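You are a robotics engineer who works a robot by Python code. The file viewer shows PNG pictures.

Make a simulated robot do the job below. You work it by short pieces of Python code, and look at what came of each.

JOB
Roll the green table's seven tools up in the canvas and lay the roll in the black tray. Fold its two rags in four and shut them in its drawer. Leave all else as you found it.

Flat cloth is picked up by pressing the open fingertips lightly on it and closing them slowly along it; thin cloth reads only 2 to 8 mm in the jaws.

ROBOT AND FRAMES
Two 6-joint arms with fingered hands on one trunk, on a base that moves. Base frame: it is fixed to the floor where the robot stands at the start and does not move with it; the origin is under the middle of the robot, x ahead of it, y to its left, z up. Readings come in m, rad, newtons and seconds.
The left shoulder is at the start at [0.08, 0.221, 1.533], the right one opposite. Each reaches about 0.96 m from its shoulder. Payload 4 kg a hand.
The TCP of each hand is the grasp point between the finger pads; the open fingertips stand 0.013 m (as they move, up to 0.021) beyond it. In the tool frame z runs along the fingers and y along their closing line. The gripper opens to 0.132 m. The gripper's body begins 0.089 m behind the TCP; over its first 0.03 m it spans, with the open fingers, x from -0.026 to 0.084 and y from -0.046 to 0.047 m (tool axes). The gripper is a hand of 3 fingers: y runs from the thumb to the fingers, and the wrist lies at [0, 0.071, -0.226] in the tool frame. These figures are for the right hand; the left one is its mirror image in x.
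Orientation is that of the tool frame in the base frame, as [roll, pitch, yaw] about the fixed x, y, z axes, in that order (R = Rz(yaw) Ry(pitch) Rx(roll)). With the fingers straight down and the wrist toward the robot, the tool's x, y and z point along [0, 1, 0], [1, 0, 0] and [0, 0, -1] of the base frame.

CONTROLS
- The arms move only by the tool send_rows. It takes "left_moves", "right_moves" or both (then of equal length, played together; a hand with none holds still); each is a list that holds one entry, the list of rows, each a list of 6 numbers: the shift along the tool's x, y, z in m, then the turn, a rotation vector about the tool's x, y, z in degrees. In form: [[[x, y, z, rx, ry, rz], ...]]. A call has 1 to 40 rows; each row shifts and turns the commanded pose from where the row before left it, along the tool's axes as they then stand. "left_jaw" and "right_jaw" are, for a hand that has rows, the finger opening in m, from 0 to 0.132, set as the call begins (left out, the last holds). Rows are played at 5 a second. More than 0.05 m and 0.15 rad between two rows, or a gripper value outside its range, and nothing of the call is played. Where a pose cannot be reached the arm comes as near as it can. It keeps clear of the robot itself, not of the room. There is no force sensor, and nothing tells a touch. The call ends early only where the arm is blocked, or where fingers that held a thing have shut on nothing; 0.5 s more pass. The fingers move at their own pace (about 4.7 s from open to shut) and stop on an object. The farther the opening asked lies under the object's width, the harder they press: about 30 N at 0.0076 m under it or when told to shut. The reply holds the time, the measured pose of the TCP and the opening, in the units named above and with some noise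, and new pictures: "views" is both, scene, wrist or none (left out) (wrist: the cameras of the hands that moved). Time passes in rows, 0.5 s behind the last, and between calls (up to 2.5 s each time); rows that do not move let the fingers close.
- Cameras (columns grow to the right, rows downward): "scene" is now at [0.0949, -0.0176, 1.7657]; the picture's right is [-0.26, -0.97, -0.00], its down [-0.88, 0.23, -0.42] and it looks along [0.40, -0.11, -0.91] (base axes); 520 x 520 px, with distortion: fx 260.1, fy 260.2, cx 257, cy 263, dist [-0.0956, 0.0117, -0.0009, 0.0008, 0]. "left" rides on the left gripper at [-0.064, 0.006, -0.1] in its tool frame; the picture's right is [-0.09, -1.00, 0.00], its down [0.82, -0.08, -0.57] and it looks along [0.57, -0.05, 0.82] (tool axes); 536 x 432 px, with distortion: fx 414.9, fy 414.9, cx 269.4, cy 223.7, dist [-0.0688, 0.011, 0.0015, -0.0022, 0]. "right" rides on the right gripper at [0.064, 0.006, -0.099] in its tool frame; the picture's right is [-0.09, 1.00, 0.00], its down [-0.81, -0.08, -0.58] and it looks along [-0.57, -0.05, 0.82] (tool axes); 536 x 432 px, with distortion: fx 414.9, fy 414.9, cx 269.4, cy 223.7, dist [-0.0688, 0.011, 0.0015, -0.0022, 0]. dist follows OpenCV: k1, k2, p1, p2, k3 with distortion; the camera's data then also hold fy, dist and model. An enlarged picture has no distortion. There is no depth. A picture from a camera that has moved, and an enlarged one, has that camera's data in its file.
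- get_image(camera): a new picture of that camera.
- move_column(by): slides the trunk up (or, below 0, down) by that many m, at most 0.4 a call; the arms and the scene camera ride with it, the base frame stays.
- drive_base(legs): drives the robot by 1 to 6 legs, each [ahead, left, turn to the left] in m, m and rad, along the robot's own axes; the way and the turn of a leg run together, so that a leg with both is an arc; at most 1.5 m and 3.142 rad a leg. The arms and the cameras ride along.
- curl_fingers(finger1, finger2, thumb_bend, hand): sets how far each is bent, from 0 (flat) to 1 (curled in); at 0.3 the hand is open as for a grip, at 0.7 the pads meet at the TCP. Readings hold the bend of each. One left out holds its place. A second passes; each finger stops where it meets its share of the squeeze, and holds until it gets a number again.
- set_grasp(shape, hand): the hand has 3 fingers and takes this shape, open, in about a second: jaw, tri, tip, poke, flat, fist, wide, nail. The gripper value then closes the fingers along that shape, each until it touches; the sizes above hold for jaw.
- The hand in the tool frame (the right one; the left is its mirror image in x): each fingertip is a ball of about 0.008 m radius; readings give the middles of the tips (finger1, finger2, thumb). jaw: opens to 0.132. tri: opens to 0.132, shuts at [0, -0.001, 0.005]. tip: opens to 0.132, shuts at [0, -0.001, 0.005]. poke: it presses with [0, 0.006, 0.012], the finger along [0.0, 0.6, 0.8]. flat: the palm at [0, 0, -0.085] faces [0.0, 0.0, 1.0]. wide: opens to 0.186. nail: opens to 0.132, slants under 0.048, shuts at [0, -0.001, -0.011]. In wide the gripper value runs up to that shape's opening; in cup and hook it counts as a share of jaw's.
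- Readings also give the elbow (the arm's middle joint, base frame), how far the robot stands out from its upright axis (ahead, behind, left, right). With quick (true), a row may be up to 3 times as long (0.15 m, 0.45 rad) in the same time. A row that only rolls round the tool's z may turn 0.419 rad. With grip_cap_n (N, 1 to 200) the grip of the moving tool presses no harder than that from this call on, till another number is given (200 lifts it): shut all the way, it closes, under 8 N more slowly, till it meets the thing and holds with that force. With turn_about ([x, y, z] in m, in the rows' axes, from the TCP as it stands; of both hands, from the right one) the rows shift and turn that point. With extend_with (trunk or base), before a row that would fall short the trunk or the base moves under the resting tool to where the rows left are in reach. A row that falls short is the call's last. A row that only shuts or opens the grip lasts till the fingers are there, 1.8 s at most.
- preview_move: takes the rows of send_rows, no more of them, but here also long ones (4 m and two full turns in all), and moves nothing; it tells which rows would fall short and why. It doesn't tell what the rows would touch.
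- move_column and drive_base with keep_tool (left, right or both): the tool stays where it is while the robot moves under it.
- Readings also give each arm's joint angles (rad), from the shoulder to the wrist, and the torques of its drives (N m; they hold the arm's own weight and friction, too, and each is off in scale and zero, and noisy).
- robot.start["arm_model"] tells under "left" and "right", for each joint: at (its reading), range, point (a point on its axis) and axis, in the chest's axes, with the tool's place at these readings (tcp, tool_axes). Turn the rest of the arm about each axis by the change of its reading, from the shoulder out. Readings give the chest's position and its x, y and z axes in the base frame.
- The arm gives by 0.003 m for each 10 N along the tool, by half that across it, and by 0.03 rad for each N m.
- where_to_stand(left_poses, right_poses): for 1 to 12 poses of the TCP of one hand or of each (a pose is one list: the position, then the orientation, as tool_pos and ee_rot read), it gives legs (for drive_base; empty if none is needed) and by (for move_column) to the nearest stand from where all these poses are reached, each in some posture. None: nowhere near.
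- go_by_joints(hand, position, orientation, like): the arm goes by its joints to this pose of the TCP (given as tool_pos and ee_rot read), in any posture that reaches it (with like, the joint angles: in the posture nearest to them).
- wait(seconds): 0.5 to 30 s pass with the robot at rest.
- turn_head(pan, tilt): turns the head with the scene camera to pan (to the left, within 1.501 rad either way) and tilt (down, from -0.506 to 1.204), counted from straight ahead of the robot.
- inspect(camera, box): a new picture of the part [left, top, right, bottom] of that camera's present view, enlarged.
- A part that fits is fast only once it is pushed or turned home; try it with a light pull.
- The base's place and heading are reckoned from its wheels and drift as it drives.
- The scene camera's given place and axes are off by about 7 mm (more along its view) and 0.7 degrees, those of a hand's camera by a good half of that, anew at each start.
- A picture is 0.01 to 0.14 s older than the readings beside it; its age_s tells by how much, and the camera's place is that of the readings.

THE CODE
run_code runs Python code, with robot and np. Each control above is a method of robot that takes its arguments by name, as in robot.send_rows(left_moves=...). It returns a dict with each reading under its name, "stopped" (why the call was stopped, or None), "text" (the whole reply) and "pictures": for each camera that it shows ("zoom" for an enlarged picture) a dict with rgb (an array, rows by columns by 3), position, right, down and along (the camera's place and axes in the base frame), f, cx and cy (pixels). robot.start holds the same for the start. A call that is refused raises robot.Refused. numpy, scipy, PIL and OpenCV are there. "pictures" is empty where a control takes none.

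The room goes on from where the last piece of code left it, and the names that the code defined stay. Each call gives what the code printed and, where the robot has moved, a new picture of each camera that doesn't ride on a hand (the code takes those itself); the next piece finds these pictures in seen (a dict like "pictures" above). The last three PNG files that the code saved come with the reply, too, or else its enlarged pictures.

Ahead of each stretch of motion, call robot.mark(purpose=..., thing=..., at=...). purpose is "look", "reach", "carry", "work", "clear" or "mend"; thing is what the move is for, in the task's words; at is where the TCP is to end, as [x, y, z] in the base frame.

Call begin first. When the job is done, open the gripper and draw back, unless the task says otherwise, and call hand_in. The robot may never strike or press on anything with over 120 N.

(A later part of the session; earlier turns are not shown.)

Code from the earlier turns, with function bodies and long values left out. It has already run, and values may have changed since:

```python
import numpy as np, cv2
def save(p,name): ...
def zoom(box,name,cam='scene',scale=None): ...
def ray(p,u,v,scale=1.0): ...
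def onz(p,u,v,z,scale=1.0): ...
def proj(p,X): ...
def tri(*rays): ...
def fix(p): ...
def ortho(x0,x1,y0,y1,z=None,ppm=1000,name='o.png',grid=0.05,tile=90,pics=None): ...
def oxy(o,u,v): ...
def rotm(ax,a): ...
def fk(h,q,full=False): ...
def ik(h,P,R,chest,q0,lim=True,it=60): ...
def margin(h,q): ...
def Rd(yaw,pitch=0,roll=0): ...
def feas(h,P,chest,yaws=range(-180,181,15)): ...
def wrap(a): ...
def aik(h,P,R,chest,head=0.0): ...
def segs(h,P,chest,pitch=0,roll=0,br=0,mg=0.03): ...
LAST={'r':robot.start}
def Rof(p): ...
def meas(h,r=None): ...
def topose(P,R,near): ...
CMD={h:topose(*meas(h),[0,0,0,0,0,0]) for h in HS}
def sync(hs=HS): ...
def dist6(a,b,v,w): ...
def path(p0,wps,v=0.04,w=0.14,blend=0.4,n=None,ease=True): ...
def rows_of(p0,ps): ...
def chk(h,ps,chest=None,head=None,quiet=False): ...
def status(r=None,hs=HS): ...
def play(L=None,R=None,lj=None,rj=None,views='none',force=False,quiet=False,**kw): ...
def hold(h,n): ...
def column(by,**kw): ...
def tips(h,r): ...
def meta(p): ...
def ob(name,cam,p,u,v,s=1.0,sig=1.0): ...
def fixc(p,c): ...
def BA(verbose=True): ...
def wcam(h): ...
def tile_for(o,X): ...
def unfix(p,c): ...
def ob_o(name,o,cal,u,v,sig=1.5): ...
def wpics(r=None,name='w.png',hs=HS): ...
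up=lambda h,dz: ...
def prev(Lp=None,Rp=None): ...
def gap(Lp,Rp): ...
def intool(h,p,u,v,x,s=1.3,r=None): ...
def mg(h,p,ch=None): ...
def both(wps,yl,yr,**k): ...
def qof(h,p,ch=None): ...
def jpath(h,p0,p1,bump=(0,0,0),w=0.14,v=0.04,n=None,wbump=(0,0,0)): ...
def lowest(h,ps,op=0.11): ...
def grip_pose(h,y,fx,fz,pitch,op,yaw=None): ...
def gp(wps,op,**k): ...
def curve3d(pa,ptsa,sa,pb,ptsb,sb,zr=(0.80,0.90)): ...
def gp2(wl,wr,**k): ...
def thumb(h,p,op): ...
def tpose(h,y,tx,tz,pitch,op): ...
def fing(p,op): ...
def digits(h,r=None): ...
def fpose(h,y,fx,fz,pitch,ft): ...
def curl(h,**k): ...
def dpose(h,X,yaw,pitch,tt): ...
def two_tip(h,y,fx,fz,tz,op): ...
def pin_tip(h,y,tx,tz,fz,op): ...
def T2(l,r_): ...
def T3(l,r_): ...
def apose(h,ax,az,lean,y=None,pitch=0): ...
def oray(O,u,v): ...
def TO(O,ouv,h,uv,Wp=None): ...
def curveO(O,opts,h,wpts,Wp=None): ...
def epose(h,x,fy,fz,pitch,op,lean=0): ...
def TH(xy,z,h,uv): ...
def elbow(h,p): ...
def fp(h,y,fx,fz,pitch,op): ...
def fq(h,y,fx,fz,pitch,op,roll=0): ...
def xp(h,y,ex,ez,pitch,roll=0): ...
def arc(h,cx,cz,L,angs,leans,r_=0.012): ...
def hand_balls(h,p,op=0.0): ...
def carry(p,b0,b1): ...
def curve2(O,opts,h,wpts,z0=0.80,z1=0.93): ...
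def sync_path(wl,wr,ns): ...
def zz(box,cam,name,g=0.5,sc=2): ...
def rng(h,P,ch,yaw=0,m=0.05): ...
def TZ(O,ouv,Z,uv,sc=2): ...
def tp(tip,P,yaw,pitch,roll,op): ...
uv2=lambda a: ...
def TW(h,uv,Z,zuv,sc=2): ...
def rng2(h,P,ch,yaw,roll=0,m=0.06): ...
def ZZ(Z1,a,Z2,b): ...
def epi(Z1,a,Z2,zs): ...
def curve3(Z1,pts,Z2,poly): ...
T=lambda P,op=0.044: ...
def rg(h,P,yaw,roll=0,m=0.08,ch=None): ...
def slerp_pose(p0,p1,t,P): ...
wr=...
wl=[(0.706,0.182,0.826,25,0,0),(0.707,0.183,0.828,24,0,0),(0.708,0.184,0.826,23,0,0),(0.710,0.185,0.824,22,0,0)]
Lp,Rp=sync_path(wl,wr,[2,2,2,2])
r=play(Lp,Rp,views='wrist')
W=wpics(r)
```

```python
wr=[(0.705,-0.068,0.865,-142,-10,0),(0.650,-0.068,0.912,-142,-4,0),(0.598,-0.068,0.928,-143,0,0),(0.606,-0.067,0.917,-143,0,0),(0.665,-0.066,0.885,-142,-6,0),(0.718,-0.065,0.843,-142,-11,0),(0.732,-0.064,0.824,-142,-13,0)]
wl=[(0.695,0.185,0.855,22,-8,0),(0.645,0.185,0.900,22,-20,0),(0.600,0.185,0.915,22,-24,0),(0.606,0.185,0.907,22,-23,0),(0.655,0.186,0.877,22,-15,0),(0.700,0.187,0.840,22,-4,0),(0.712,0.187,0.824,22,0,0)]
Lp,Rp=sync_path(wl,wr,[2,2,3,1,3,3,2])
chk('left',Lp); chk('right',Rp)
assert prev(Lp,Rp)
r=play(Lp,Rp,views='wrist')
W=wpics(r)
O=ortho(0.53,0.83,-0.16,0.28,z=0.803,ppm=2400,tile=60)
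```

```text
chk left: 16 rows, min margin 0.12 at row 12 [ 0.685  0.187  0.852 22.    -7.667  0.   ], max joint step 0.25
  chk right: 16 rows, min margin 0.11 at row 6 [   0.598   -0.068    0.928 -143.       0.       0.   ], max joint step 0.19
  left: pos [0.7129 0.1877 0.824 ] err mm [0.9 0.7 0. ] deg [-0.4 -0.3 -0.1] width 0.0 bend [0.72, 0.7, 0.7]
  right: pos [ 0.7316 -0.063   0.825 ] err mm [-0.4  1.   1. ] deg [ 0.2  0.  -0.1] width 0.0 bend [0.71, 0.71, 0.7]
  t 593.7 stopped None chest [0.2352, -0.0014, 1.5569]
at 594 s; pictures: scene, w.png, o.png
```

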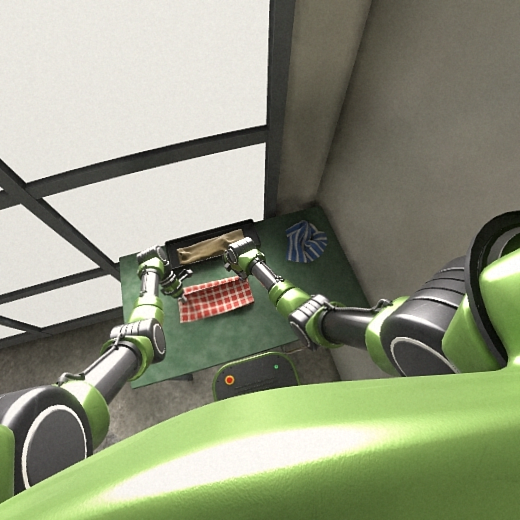

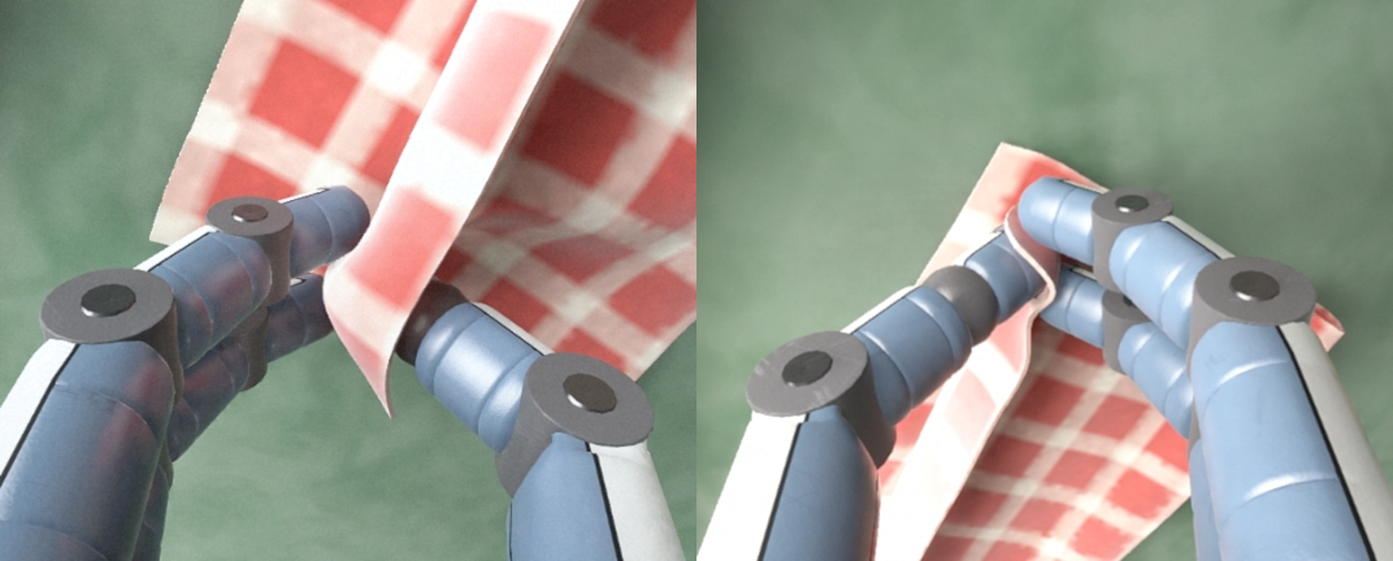

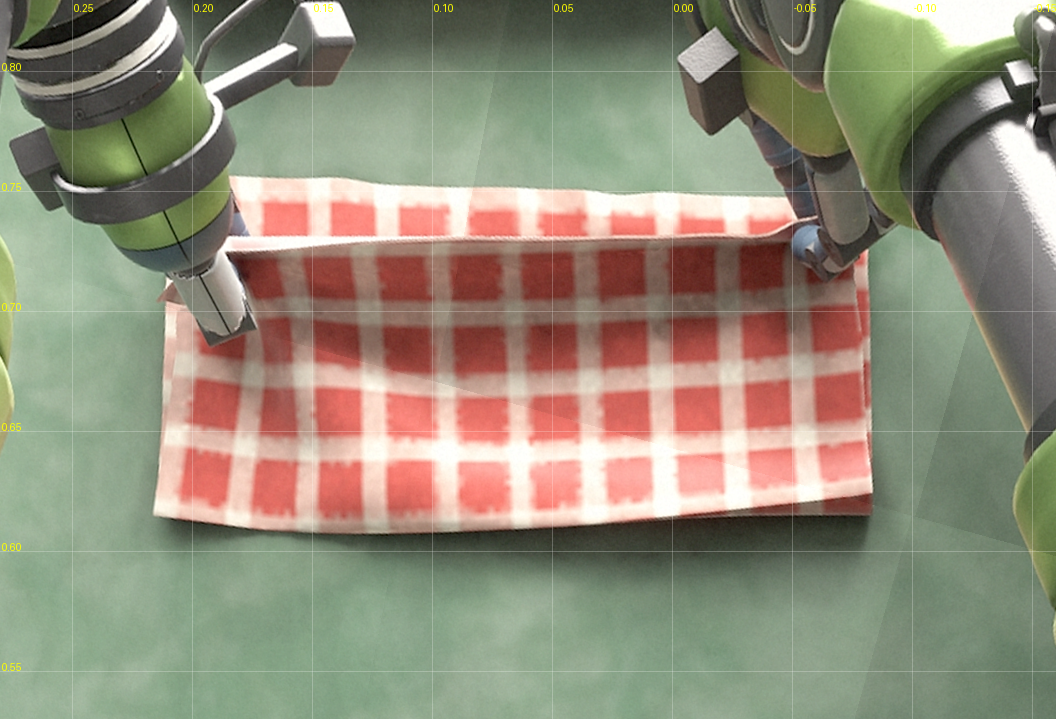

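```python
l0=CMD['left'].copy(); r0=CMD['right'].copy()
ul=uv2(22); ur=uv2(38)
def sh(p,d): return p+np.r_[d,0,0,0]
Lp=[];Rp=[]
for i in range(6):
    op=min(0.03,0.0056*(i+1)); t=(i+1)/6
    Lp.append(sh(l0,ul*op/2+np.array([0.010*t,0,0.002*t]))); Rp.append(sh(r0,ur*op/2+np.array([0.004*t,0,0.001*t])))
Lp+=path(Lp[-1],[list(sh(Lp[-1],[0.018,0,0.012]))+[0.012],(0.755,0.205,0.885,30,-8,0,0.025),(0.70,0.36,0.94,75,-10,0)],ease=False)
Rp+=path(Rp[-1],[list(sh(Rp[-1],[0.012,0,0.012]))+[0.012],(0.755,-0.058,0.88,-130,-8,0,0.025),(0.70,-0.065,0.885,-90,0,0)],ease=False)
chk('left',Lp); chk('right',Rp); print(lowest('left',Lp,0.03),lowest('right',Rp,0.03))
assert prev(Lp,Rp)
robot.mark(purpose='clear',thing='red rag (let go of the first fold)',at=[0.70,-0.065,0.885])
r=play(Lp,Rp,lj=0.03,rj=0.03,views='wrist')
W=wpics(r)
O=ortho(0.53,0.83,-0.16,0.28,z=0.803,ppm=2400,tile=60)
```

```text
chk left: 15 rows, min margin 0.06 at row 13 [ 0.71   0.332  0.93  67.003 -9.645  0.   ], max joint step 0.26
  chk right: 15 rows, min margin 0.27 at row 4 [   0.746   -0.055    0.825 -142.     -13.       0.   ], max joint step 0.15
{'zmin': array([0.811, 0.812, 0.812, 0.812, 0.813, 0.813, 0.82 , 0.834, 0.856, 0.875, 0.885, 0.894, 0.904, 0.913, 0.923]), 'xmax': np.float64(0.8785255595504369), 'ymin': np.float64(0.10524803591151849)} {'zmin': array([0.806, 0.806, 0.806, 0.807, 0.807, 0.807, 0.815, 0.832, 0.855, 0.865, 0.866, 0.868, 0.869, 0.871, 0.872]), 'xmax': np.float64(0.8367856470700795), 'ymin': np.float64(-0.201)}
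  left: pos [0.7002 0.3615 0.9389] err mm [ 0.2  1.5 -1.1] deg [-0.2 -0.1 -0.1] width 0.0307 bend [0.61, 0.61, 0.6]
  right: pos [ 0.6993 -0.0643  0.8857] err mm [-0.7  0.7  0.7] deg [-0.   0.1 -0.3] width 0.0301 bend [0.61, 0.61, 0.61]
  t 597.7 stopped None chest [0.2344, -0.0011, 1.5569]
at 598 s; pictures: scene, w.png, o.png
```

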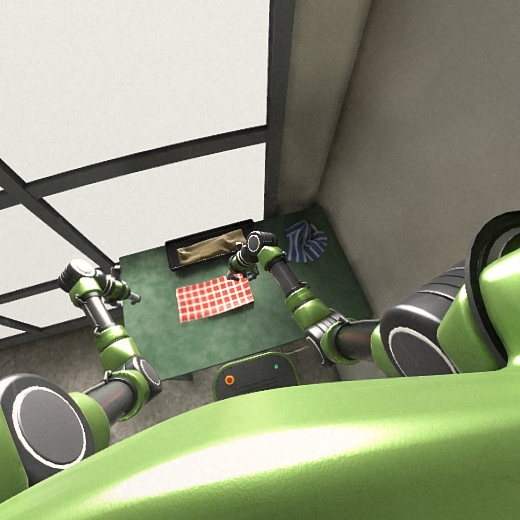

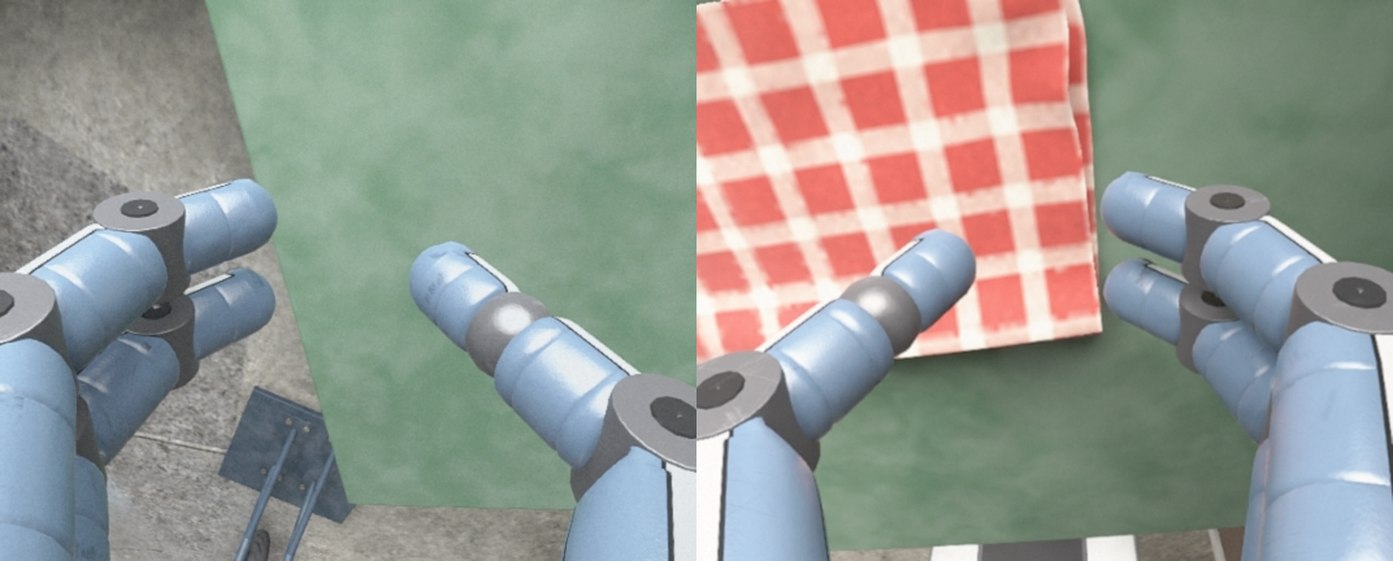

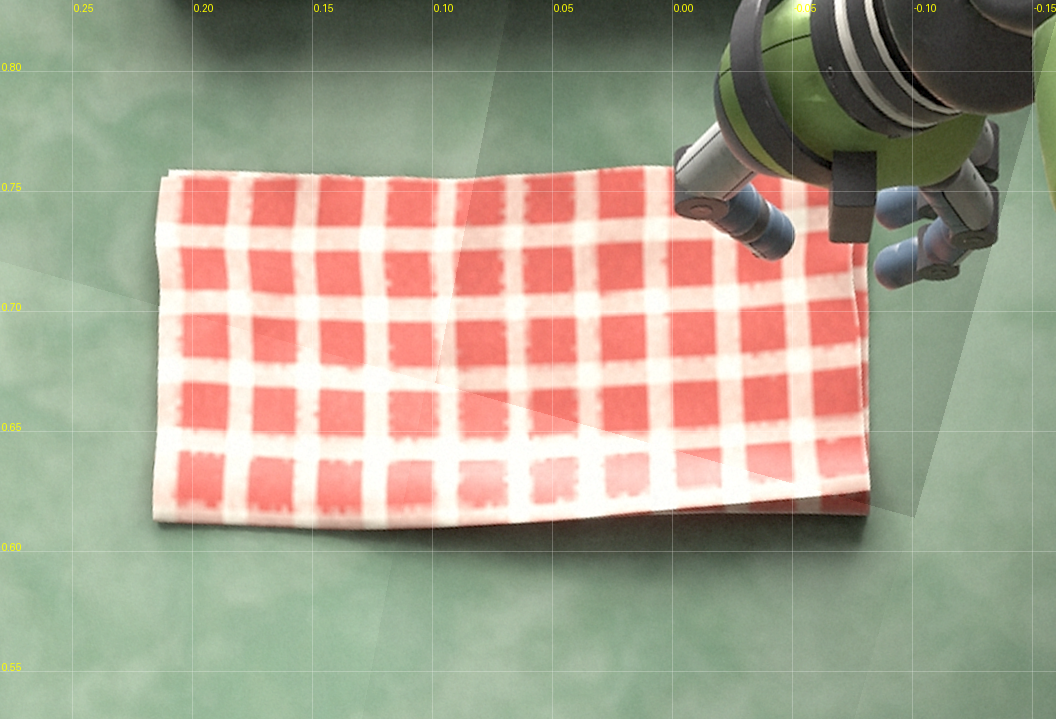

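```python
g=np.array([0.689,-0.0765+0.024-0.0007,0.8140,-90,0,0])
Rp=path(CMD['right'],[list(g+[0,0,0.012,0,0,0])+[0.02],list(g)+[0.005]],blend=0.2)
assert prev(None,Rp)
robot.mark(purpose='reach',thing='red rag (right end, both layers)',at=[float(v) for v in g[:3]])
r=play(None,Rp,rj=0.033)
r=play(None,hold('right',10),rj=0.0,grip_cap_n=7,views='wrist')
zR=zz([100,40,460,330],'right','zr.png',0.9,2)
```

```text
right: pos [ 0.6885 -0.0529  0.8159] err mm [-0.5  0.3  1.9] deg [-0.   0.  -0.4] width 0.0329 bend [0.6, 0.6, 0.6]
  t 599.5 stopped None chest [0.2342, -0.001, 1.5569]
  right: pos [ 0.6889 -0.0523  0.8167] err mm [-0.1  0.9  2.7] deg [-0.   0.  -0.4] width 0.0 bend [0.7, 0.7, 0.7]
  t 603.4 stopped None chest [0.2339, -0.0009, 1.5569]
at 603 s; pictures: scene, zr.png
```

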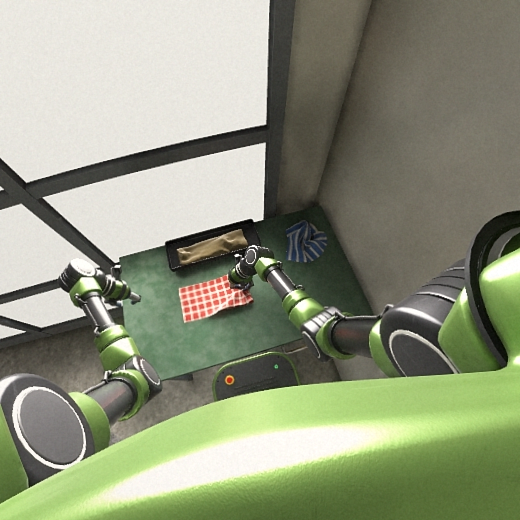

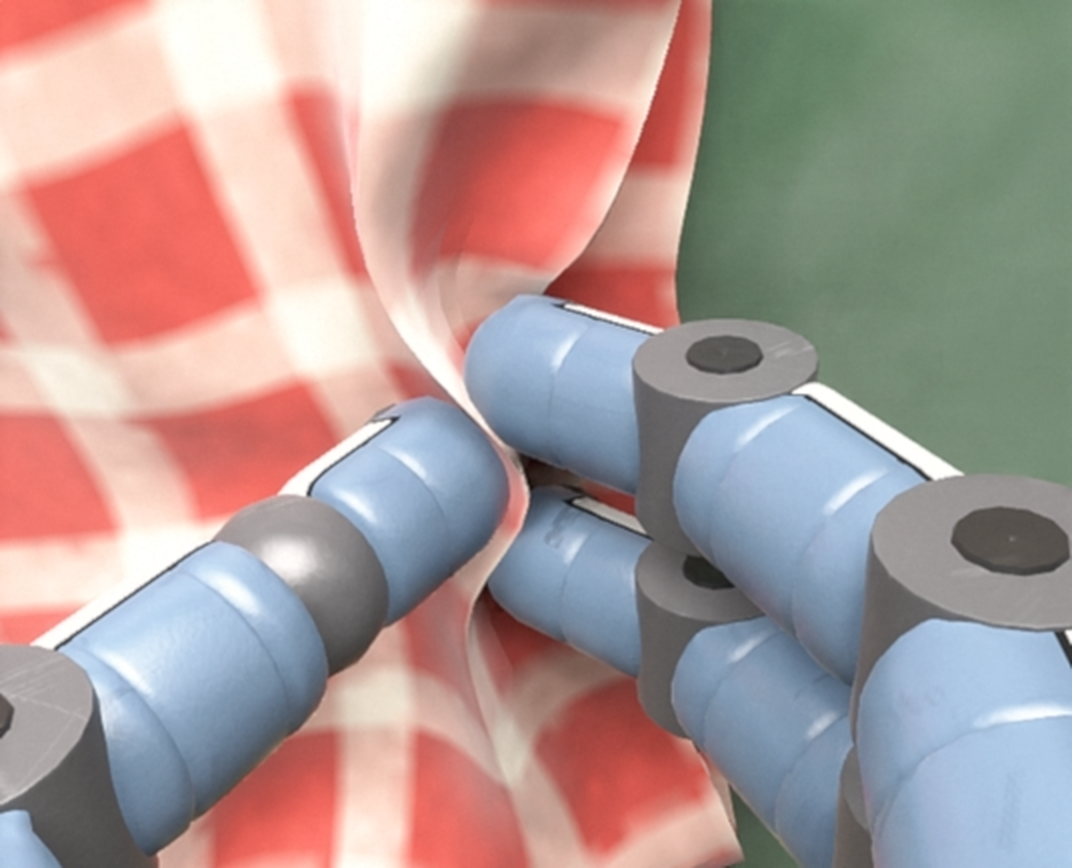

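```python
robot.mark(purpose='work',thing='red rag (second fold)',at=[0.689,-0.045,0.85])
Rp=path(CMD['right'],[(0.689,-0.046,0.848,-90,0,0)],v=0.012)
r=play(None,Rp,grip_cap_n=14,views='wrist')
zR=zz([100,0,460,330],'right','zr.png',0.9,2)
O=ortho(0.55,0.80,-0.16,0.25,z=0.803,ppm=2400,tile=60)
```

```text
right: pos [ 0.6885 -0.0455  0.8485] err mm [-0.5  0.5  0.5] deg [-0.   0.1 -0.4] width 0.0 bend [0.7, 0.7, 0.7]
  t 604.6 stopped None chest [0.2343, -0.001, 1.5569]
at 605 s; pictures: scene, zr.png, o.png
```

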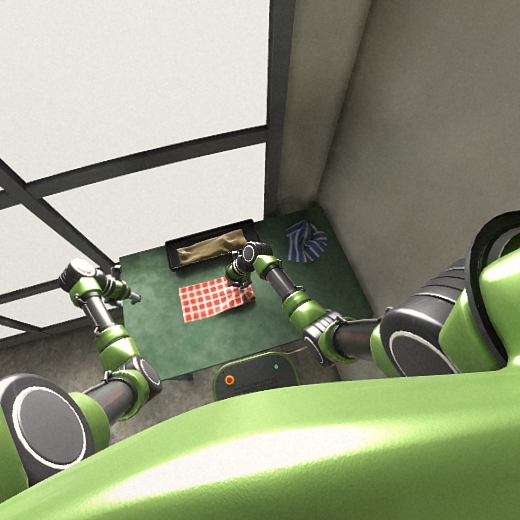

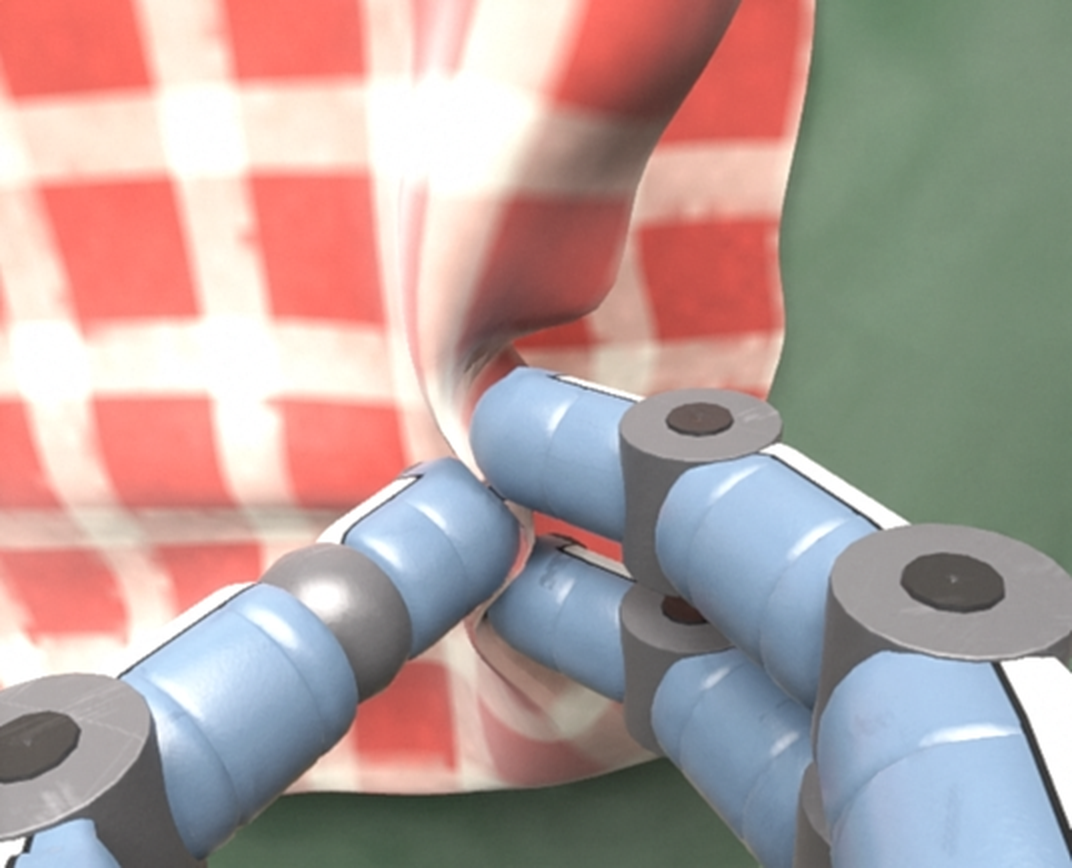

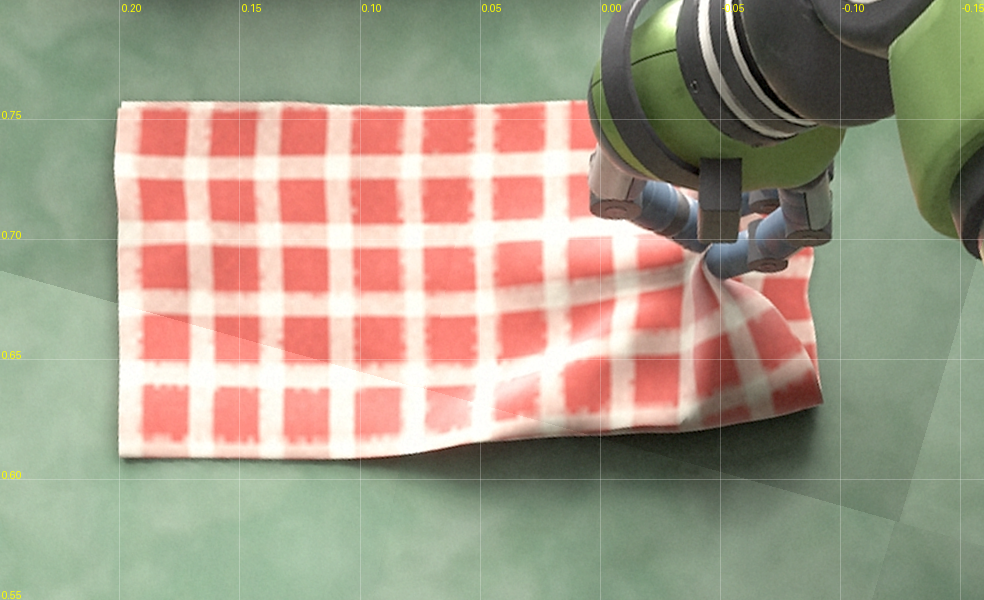

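```python
robot.mark(purpose='mend',thing='red rag (pinch both layers anew)',at=[0.689,-0.058,0.83])
Rp=path(CMD['right'],[(0.689,-0.047,0.823,-90,0,0)],v=0.012)
r=play(None,Rp,quiet=True)
g=CMD['right'].copy()
Rp=[g+[0,0.002,0,0,0,0],g+[0,0.003,0.002,0,0,0],g+[0,0.002,0.007,0,0,0],g+[0,-0.002,0.012,0,0,0],g+[0,-0.007,0.014,0,0,0],g+[0,-0.011,0.013,0,0,0]]
r=play(None,Rp,rj=0.033,views='wrist')
zR=zz([100,0,460,330],'right','zr.png',0.9,2)
O=ortho(0.55,0.80,-0.16,0.25,z=0.803,ppm=2400,tile=60)
```

```text
right: pos [ 0.6886 -0.0575  0.8366] err mm [-0.4  0.5  0.6] deg [-0.   0.1 -0.4] width 0.0338 bend [0.6, 0.6, 0.6]
  t 607.6 stopped None chest [0.2343, -0.0011, 1.5569]
at 608 s; pictures: scene, zr.png, o.png
```

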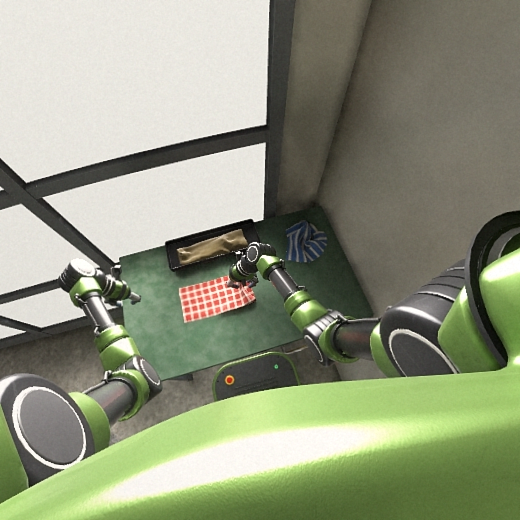

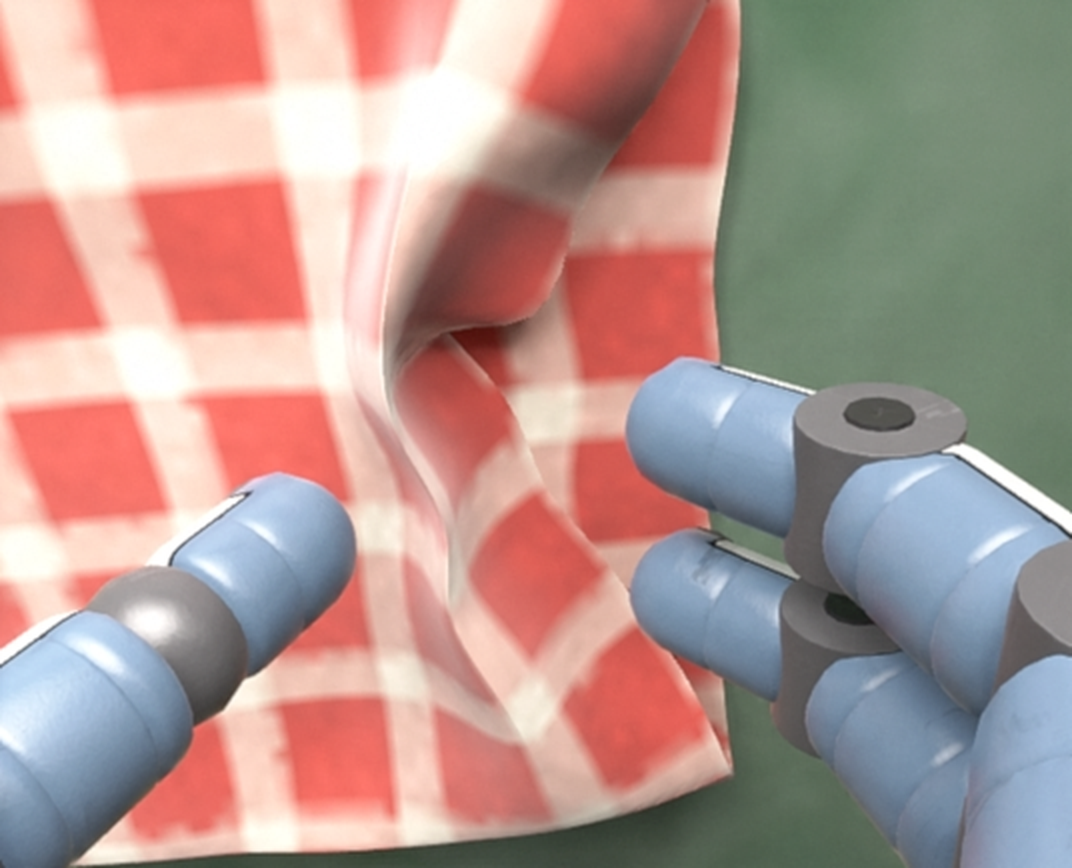

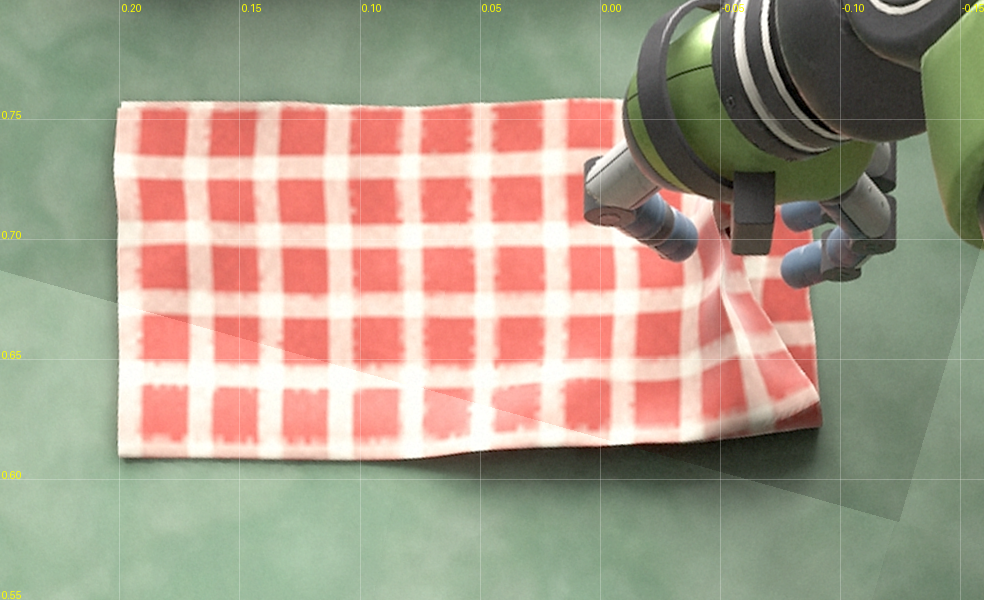

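```python
print([np.round(onz(zR,u,v,0.802,2),4) for u,v in [(715,250),(718,350),(712,520),(725,690)]])
g=np.array([0.690,-0.0570,0.8135,-90,0.8,0])
Rp=path(CMD['right'],[list(g+[0,0,0.008,0,0,0])+[0.012],list(g)+[0.004]],blend=0.2)
robot.mark(purpose='reach',thing='red rag (right end, both layers)',at=[0.69,-0.041,0.814])
r=play(None,Rp)
print(np.round(tips('right',r),4))
Rp=[g+np.array([0,0.014,0,0,1.0,0])*min(1,(i+1)/7) for i in range(10)]
r=play(None,Rp,rj=0.0,grip_cap_n=8,views='wrist')
zR=zz([100,0,460,330],'right','zr.png',0.9,2)
```

```text
[array([ 0.7098, -0.0886,  0.802 ]), array([ 0.6959, -0.0893,  0.802 ]), array([ 0.6684, -0.0891,  0.802 ]), array([ 0.6339, -0.0919,  0.802 ])]
  right: pos [ 0.6896 -0.0562  0.8152] err mm [-0.4  0.8  1.7] deg [-0.   0.  -0.1] width 0.0338 bend [0.6, 0.6, 0.6]
  t 608.9 stopped None chest [0.2341, -0.001, 1.5569]
[[ 0.7015 -0.0812  0.8098]
 [ 0.6766 -0.0811  0.8101]
 [ 0.6897 -0.0311  0.8114]]
  right: pos [ 0.69   -0.0428  0.816 ] err mm [0.  0.2 2.5] deg [-0.1  0.2  0. ] width 0.0 bend [0.69, 0.7, 0.7]
  t 611.4 stopped None chest [0.2341, -0.001, 1.5568]
at 611 s; pictures: scene, zr.png
```

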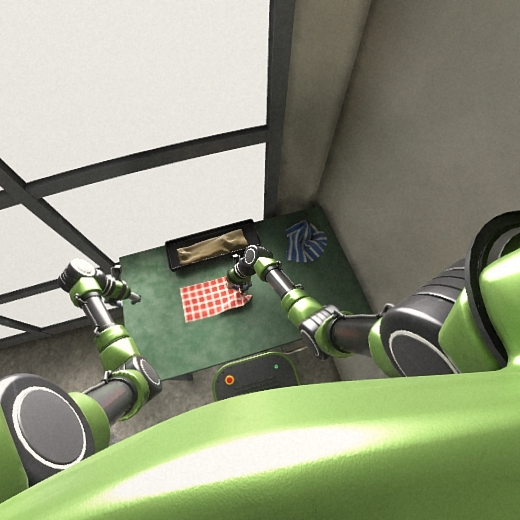

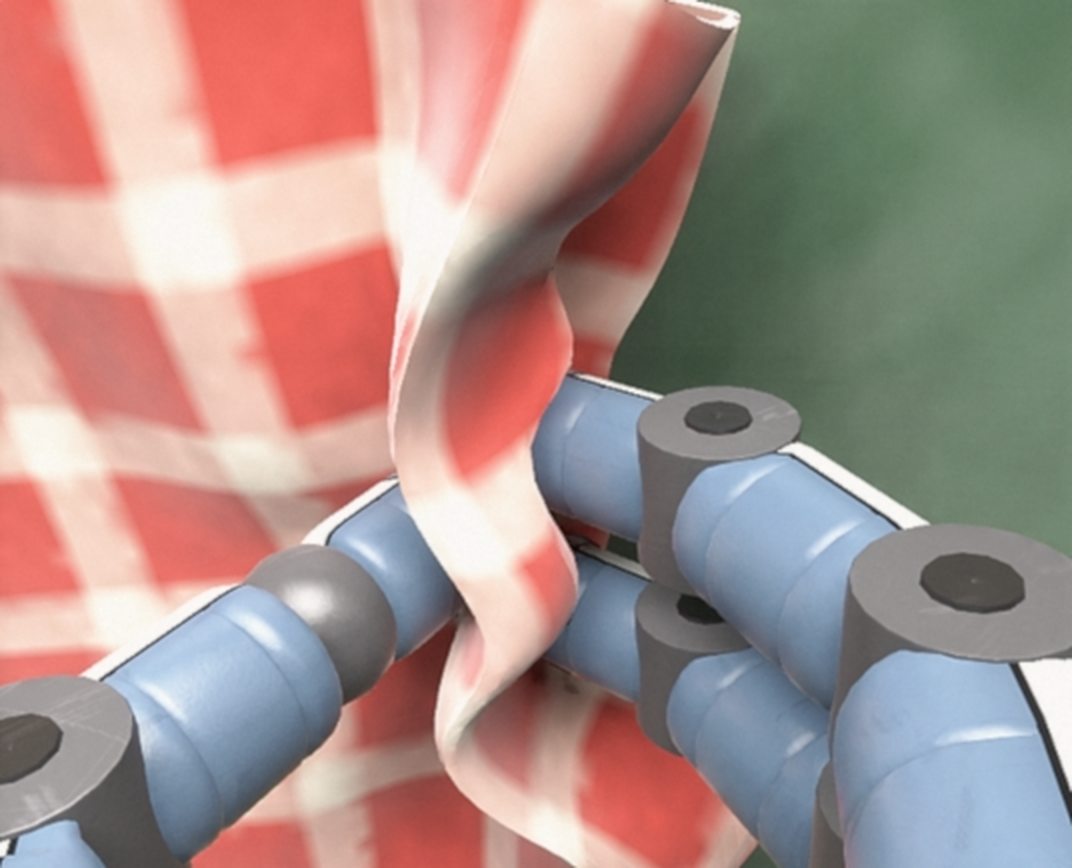

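```python
robot.mark(purpose='work',thing='red rag (second fold)',at=[0.689,0.145,0.828])
Rp=path(CMD['right'],[(0.690,-0.036,0.835,-90,2,0,0.012),(0.689,-0.005,0.872,-90,2,0),(0.688,0.042,0.895,-90,0,0)],v=0.02)
assert prev(None,Rp)
r=play(None,Rp,grip_cap_n=16,views='wrist')
W=wpics(r)
O=ortho(0.55,0.80,-0.16,0.25,z=0.803,ppm=2400,tile=60)
```

```text
right: pos [0.6876 0.0431 0.8962] err mm [-0.4  1.1  1.2] deg [ 0.2  0.1 -0. ] width 0.0 bend [0.7, 0.7, 0.7]
  t 613.8 stopped None chest [0.2344, -0.0008, 1.5569]
at 614 s; pictures: scene, w.png, o.png
```

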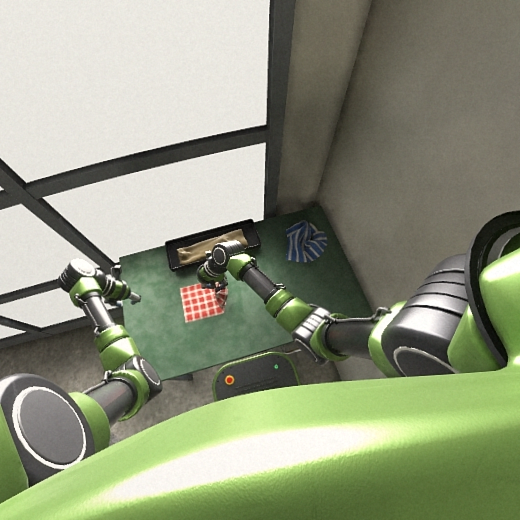

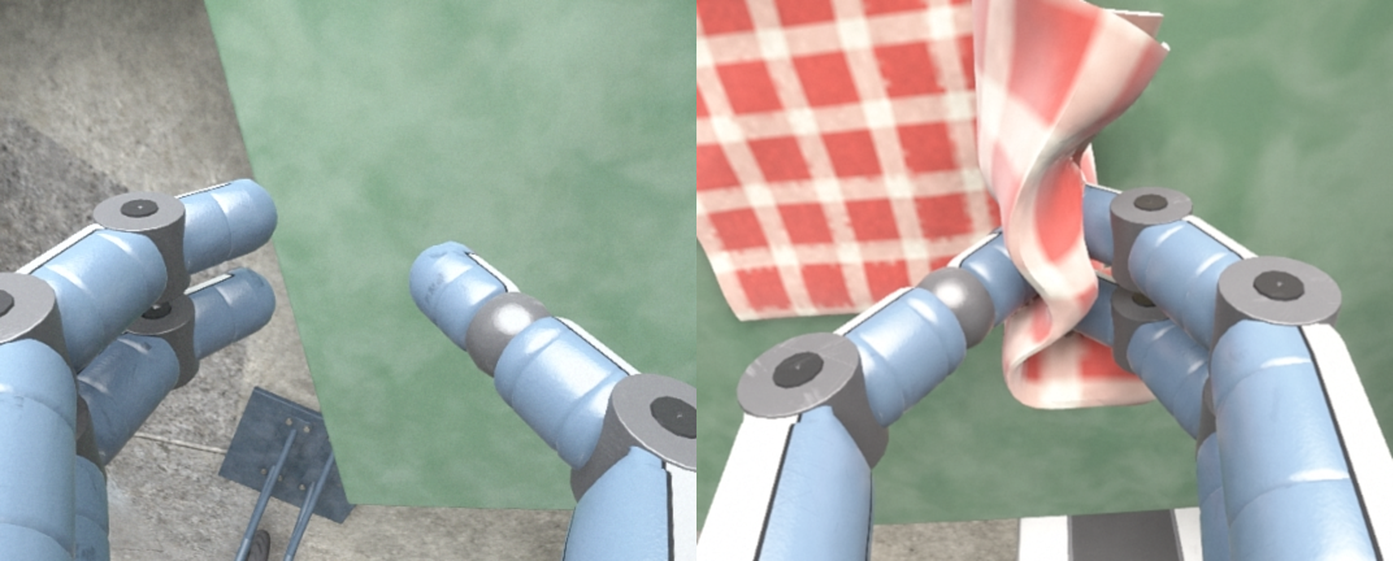

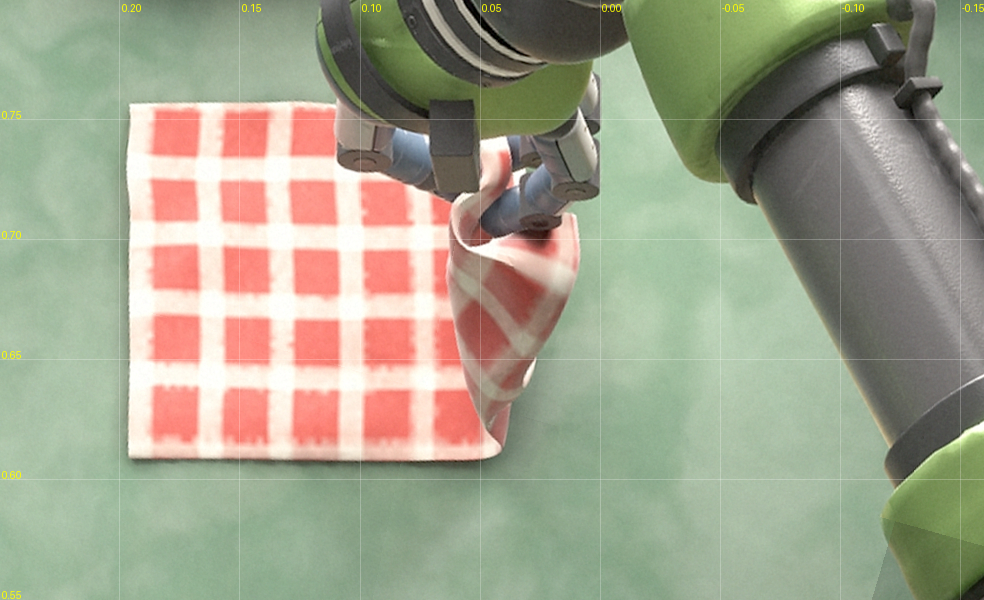

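```python
for P in [(0.688,0.08,0.885),(0.688,0.12,0.855),(0.688,0.143,0.826),(0.688,0.19,0.83)]:
    print(P,[(y,rg('right',P,y,m=0.03)) for y in (-90,-100,-110)], [(y,rg('right',P,y,10,m=0.03)) for y in (-90,)])
zS=zz([180,262,250,332],'scene','z.png',0.9,2)
```

```text
(0.688, 0.08, 0.885) [(-90, [[-40, 55]]), (-100, [[-40, 60]]), (-110, [[-35, 65]])] [(-90, [[-45, 60]])]
(0.688, 0.12, 0.855) [(-90, [[-30, 45]]), (-100, [[-25, 50]]), (-110, [[-25, 55]])] [(-90, [[-35, 50]])]
(0.688, 0.143, 0.826) [(-90, [[-15, 35]]), (-100, [[-15, 40]]), (-110, [[-15, 45]])] [(-90, [[-25, 40]])]
(0.688, 0.19, 0.83) [(-90, [[-5, 25]]), (-100, [[-5, 35]]), (-110, [[-5, 40]])] [(-90, [[-15, 35]])]
at 614 s; pictures: z.png
```

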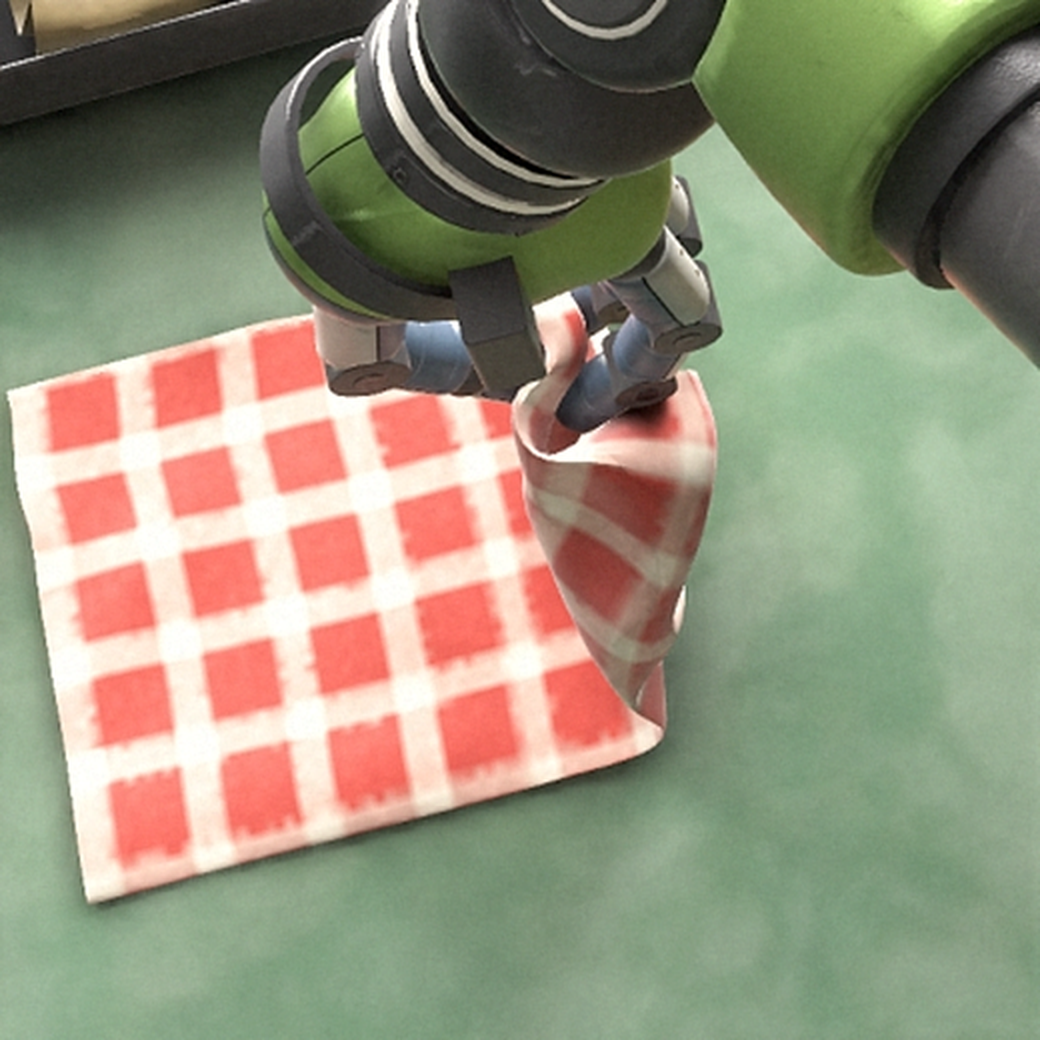

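```python
Rp=path(CMD['right'],[(0.686,0.080,0.880,-90,-18,2),(0.684,0.120,0.853,-90,-22,4),(0.683,0.144,0.827,-90,-17,6,0.012)],v=0.02)
chk('right',Rp); assert prev(None,Rp)
r=play(None,Rp,views='wrist')
W=wpics(r)
zS=zz([170,262,240,332],'scene','z.png',0.9,2)
```

```text
chk right: 9 rows, min margin 0.59 at row 8 [  0.683   0.144   0.827 -90.    -17.      6.   ], max joint step 0.15
  right: pos [0.6831 0.145  0.828 ] err mm [0.1 1.  1. ] deg [-0.1  0.2 -0. ] width 0.0 bend [0.7, 0.7, 0.7]
  t 616.1 stopped None chest [0.2346, 0.0002, 1.5569]
at 616 s; pictures: scene, w.png, z.png
```

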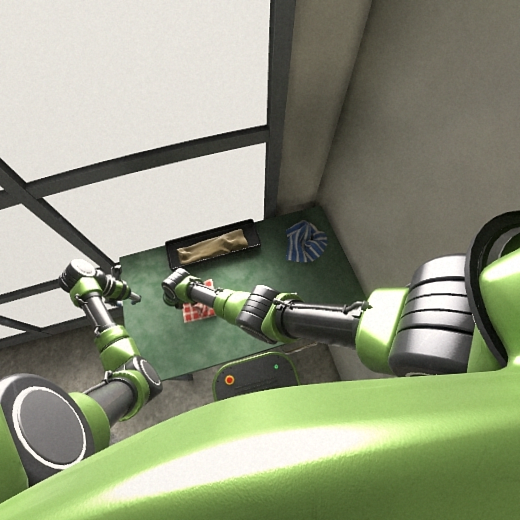

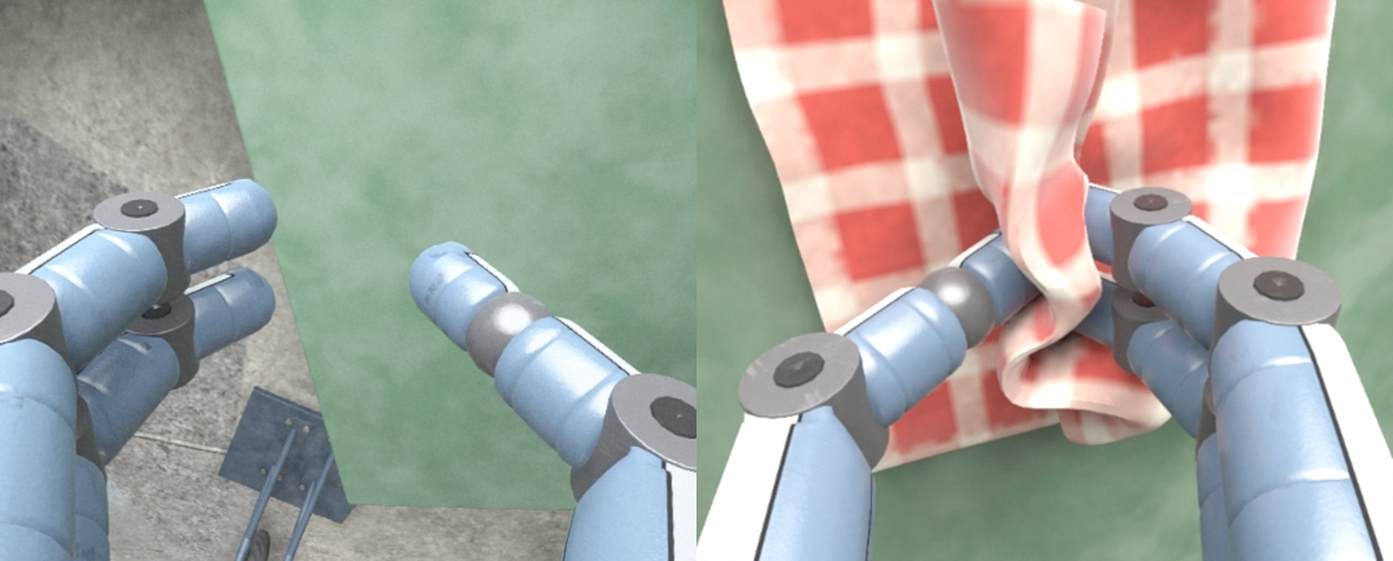

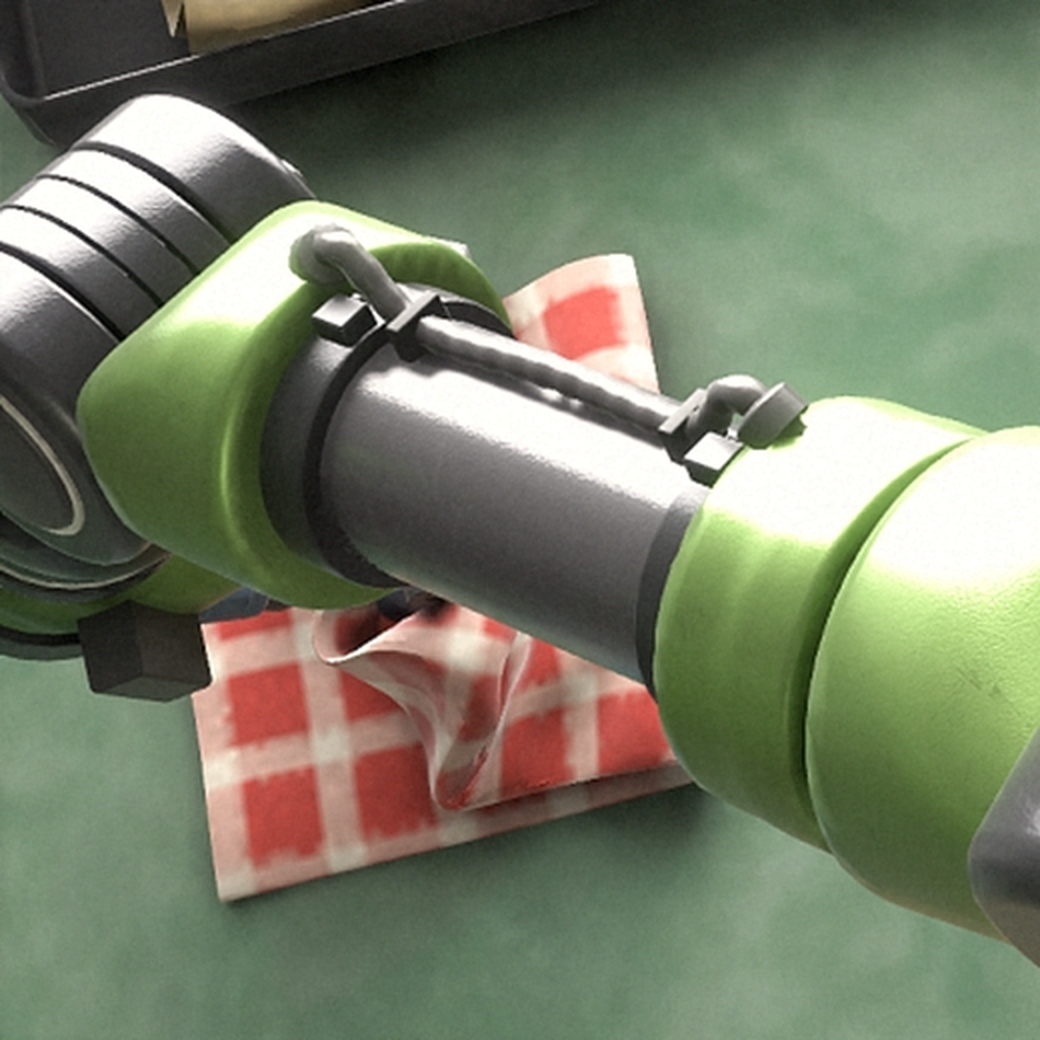

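```python
F0=tips('right',LAST['r'])[:2].mean(0); print(F0)
Rp=[]
for i in range(6):
    op=min(0.03,0.0056*(i+1)); t=(i+1)/6
    Rp.append(tp('fing',F0+[0,0.008*t-0.001,-0.001*t],-90,-17+14*t,6,op))
Rp+=path(Rp[-1],[list(tp('fing',F0+[0,0.042,0.0],-90,0,6,0.03))+[0.01],list(tp('fing',F0+[0,0.058,0.02],-90,4,6,0.03))+[0.015],(0.70,0.17,0.90,-90,14,3,0.025),(0.70,0.08,0.93,-90,18,0,0.035)],ease=False,blend=0.3)
chk('right',Rp); gap(hold('left',1),Rp); print(lowest('right',Rp,0.03)['zmin']); assert prev(None,Rp)
robot.mark(purpose='clear',thing='red rag (let go of the second fold)',at=[0.70,0.08,0.93])
r=play(None,Rp,rj=0.03,views='wrist')
W=wpics(r)
O=ortho(0.57,0.80,0.0,0.25,z=0.803,ppm=4000,tile=50)
```

```text
[0.6844 0.1368 0.8243]
  chk right: 17 rows, min margin 0.61 at row 0 [  0.684   0.149   0.826 -90.    -14.667   6.   ], max joint step 0.15
  hands gap min 0.049 at row 10
[0.808 0.808 0.809 0.81  0.811 0.813 0.814 0.815 0.815 0.82  0.831 0.847 0.862 0.878 0.89  0.9   0.91 ]
  right: pos [0.6999 0.081  0.9314] err mm [-0.1  1.   1.4] deg [-0.1  0.1  0.1] width 0.0304 bend [0.61, 0.61, 0.61]
  t 620.2 stopped None chest [0.2345, -0.0004, 1.5569]
at 620 s; pictures: scene, w.png, o.png
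```

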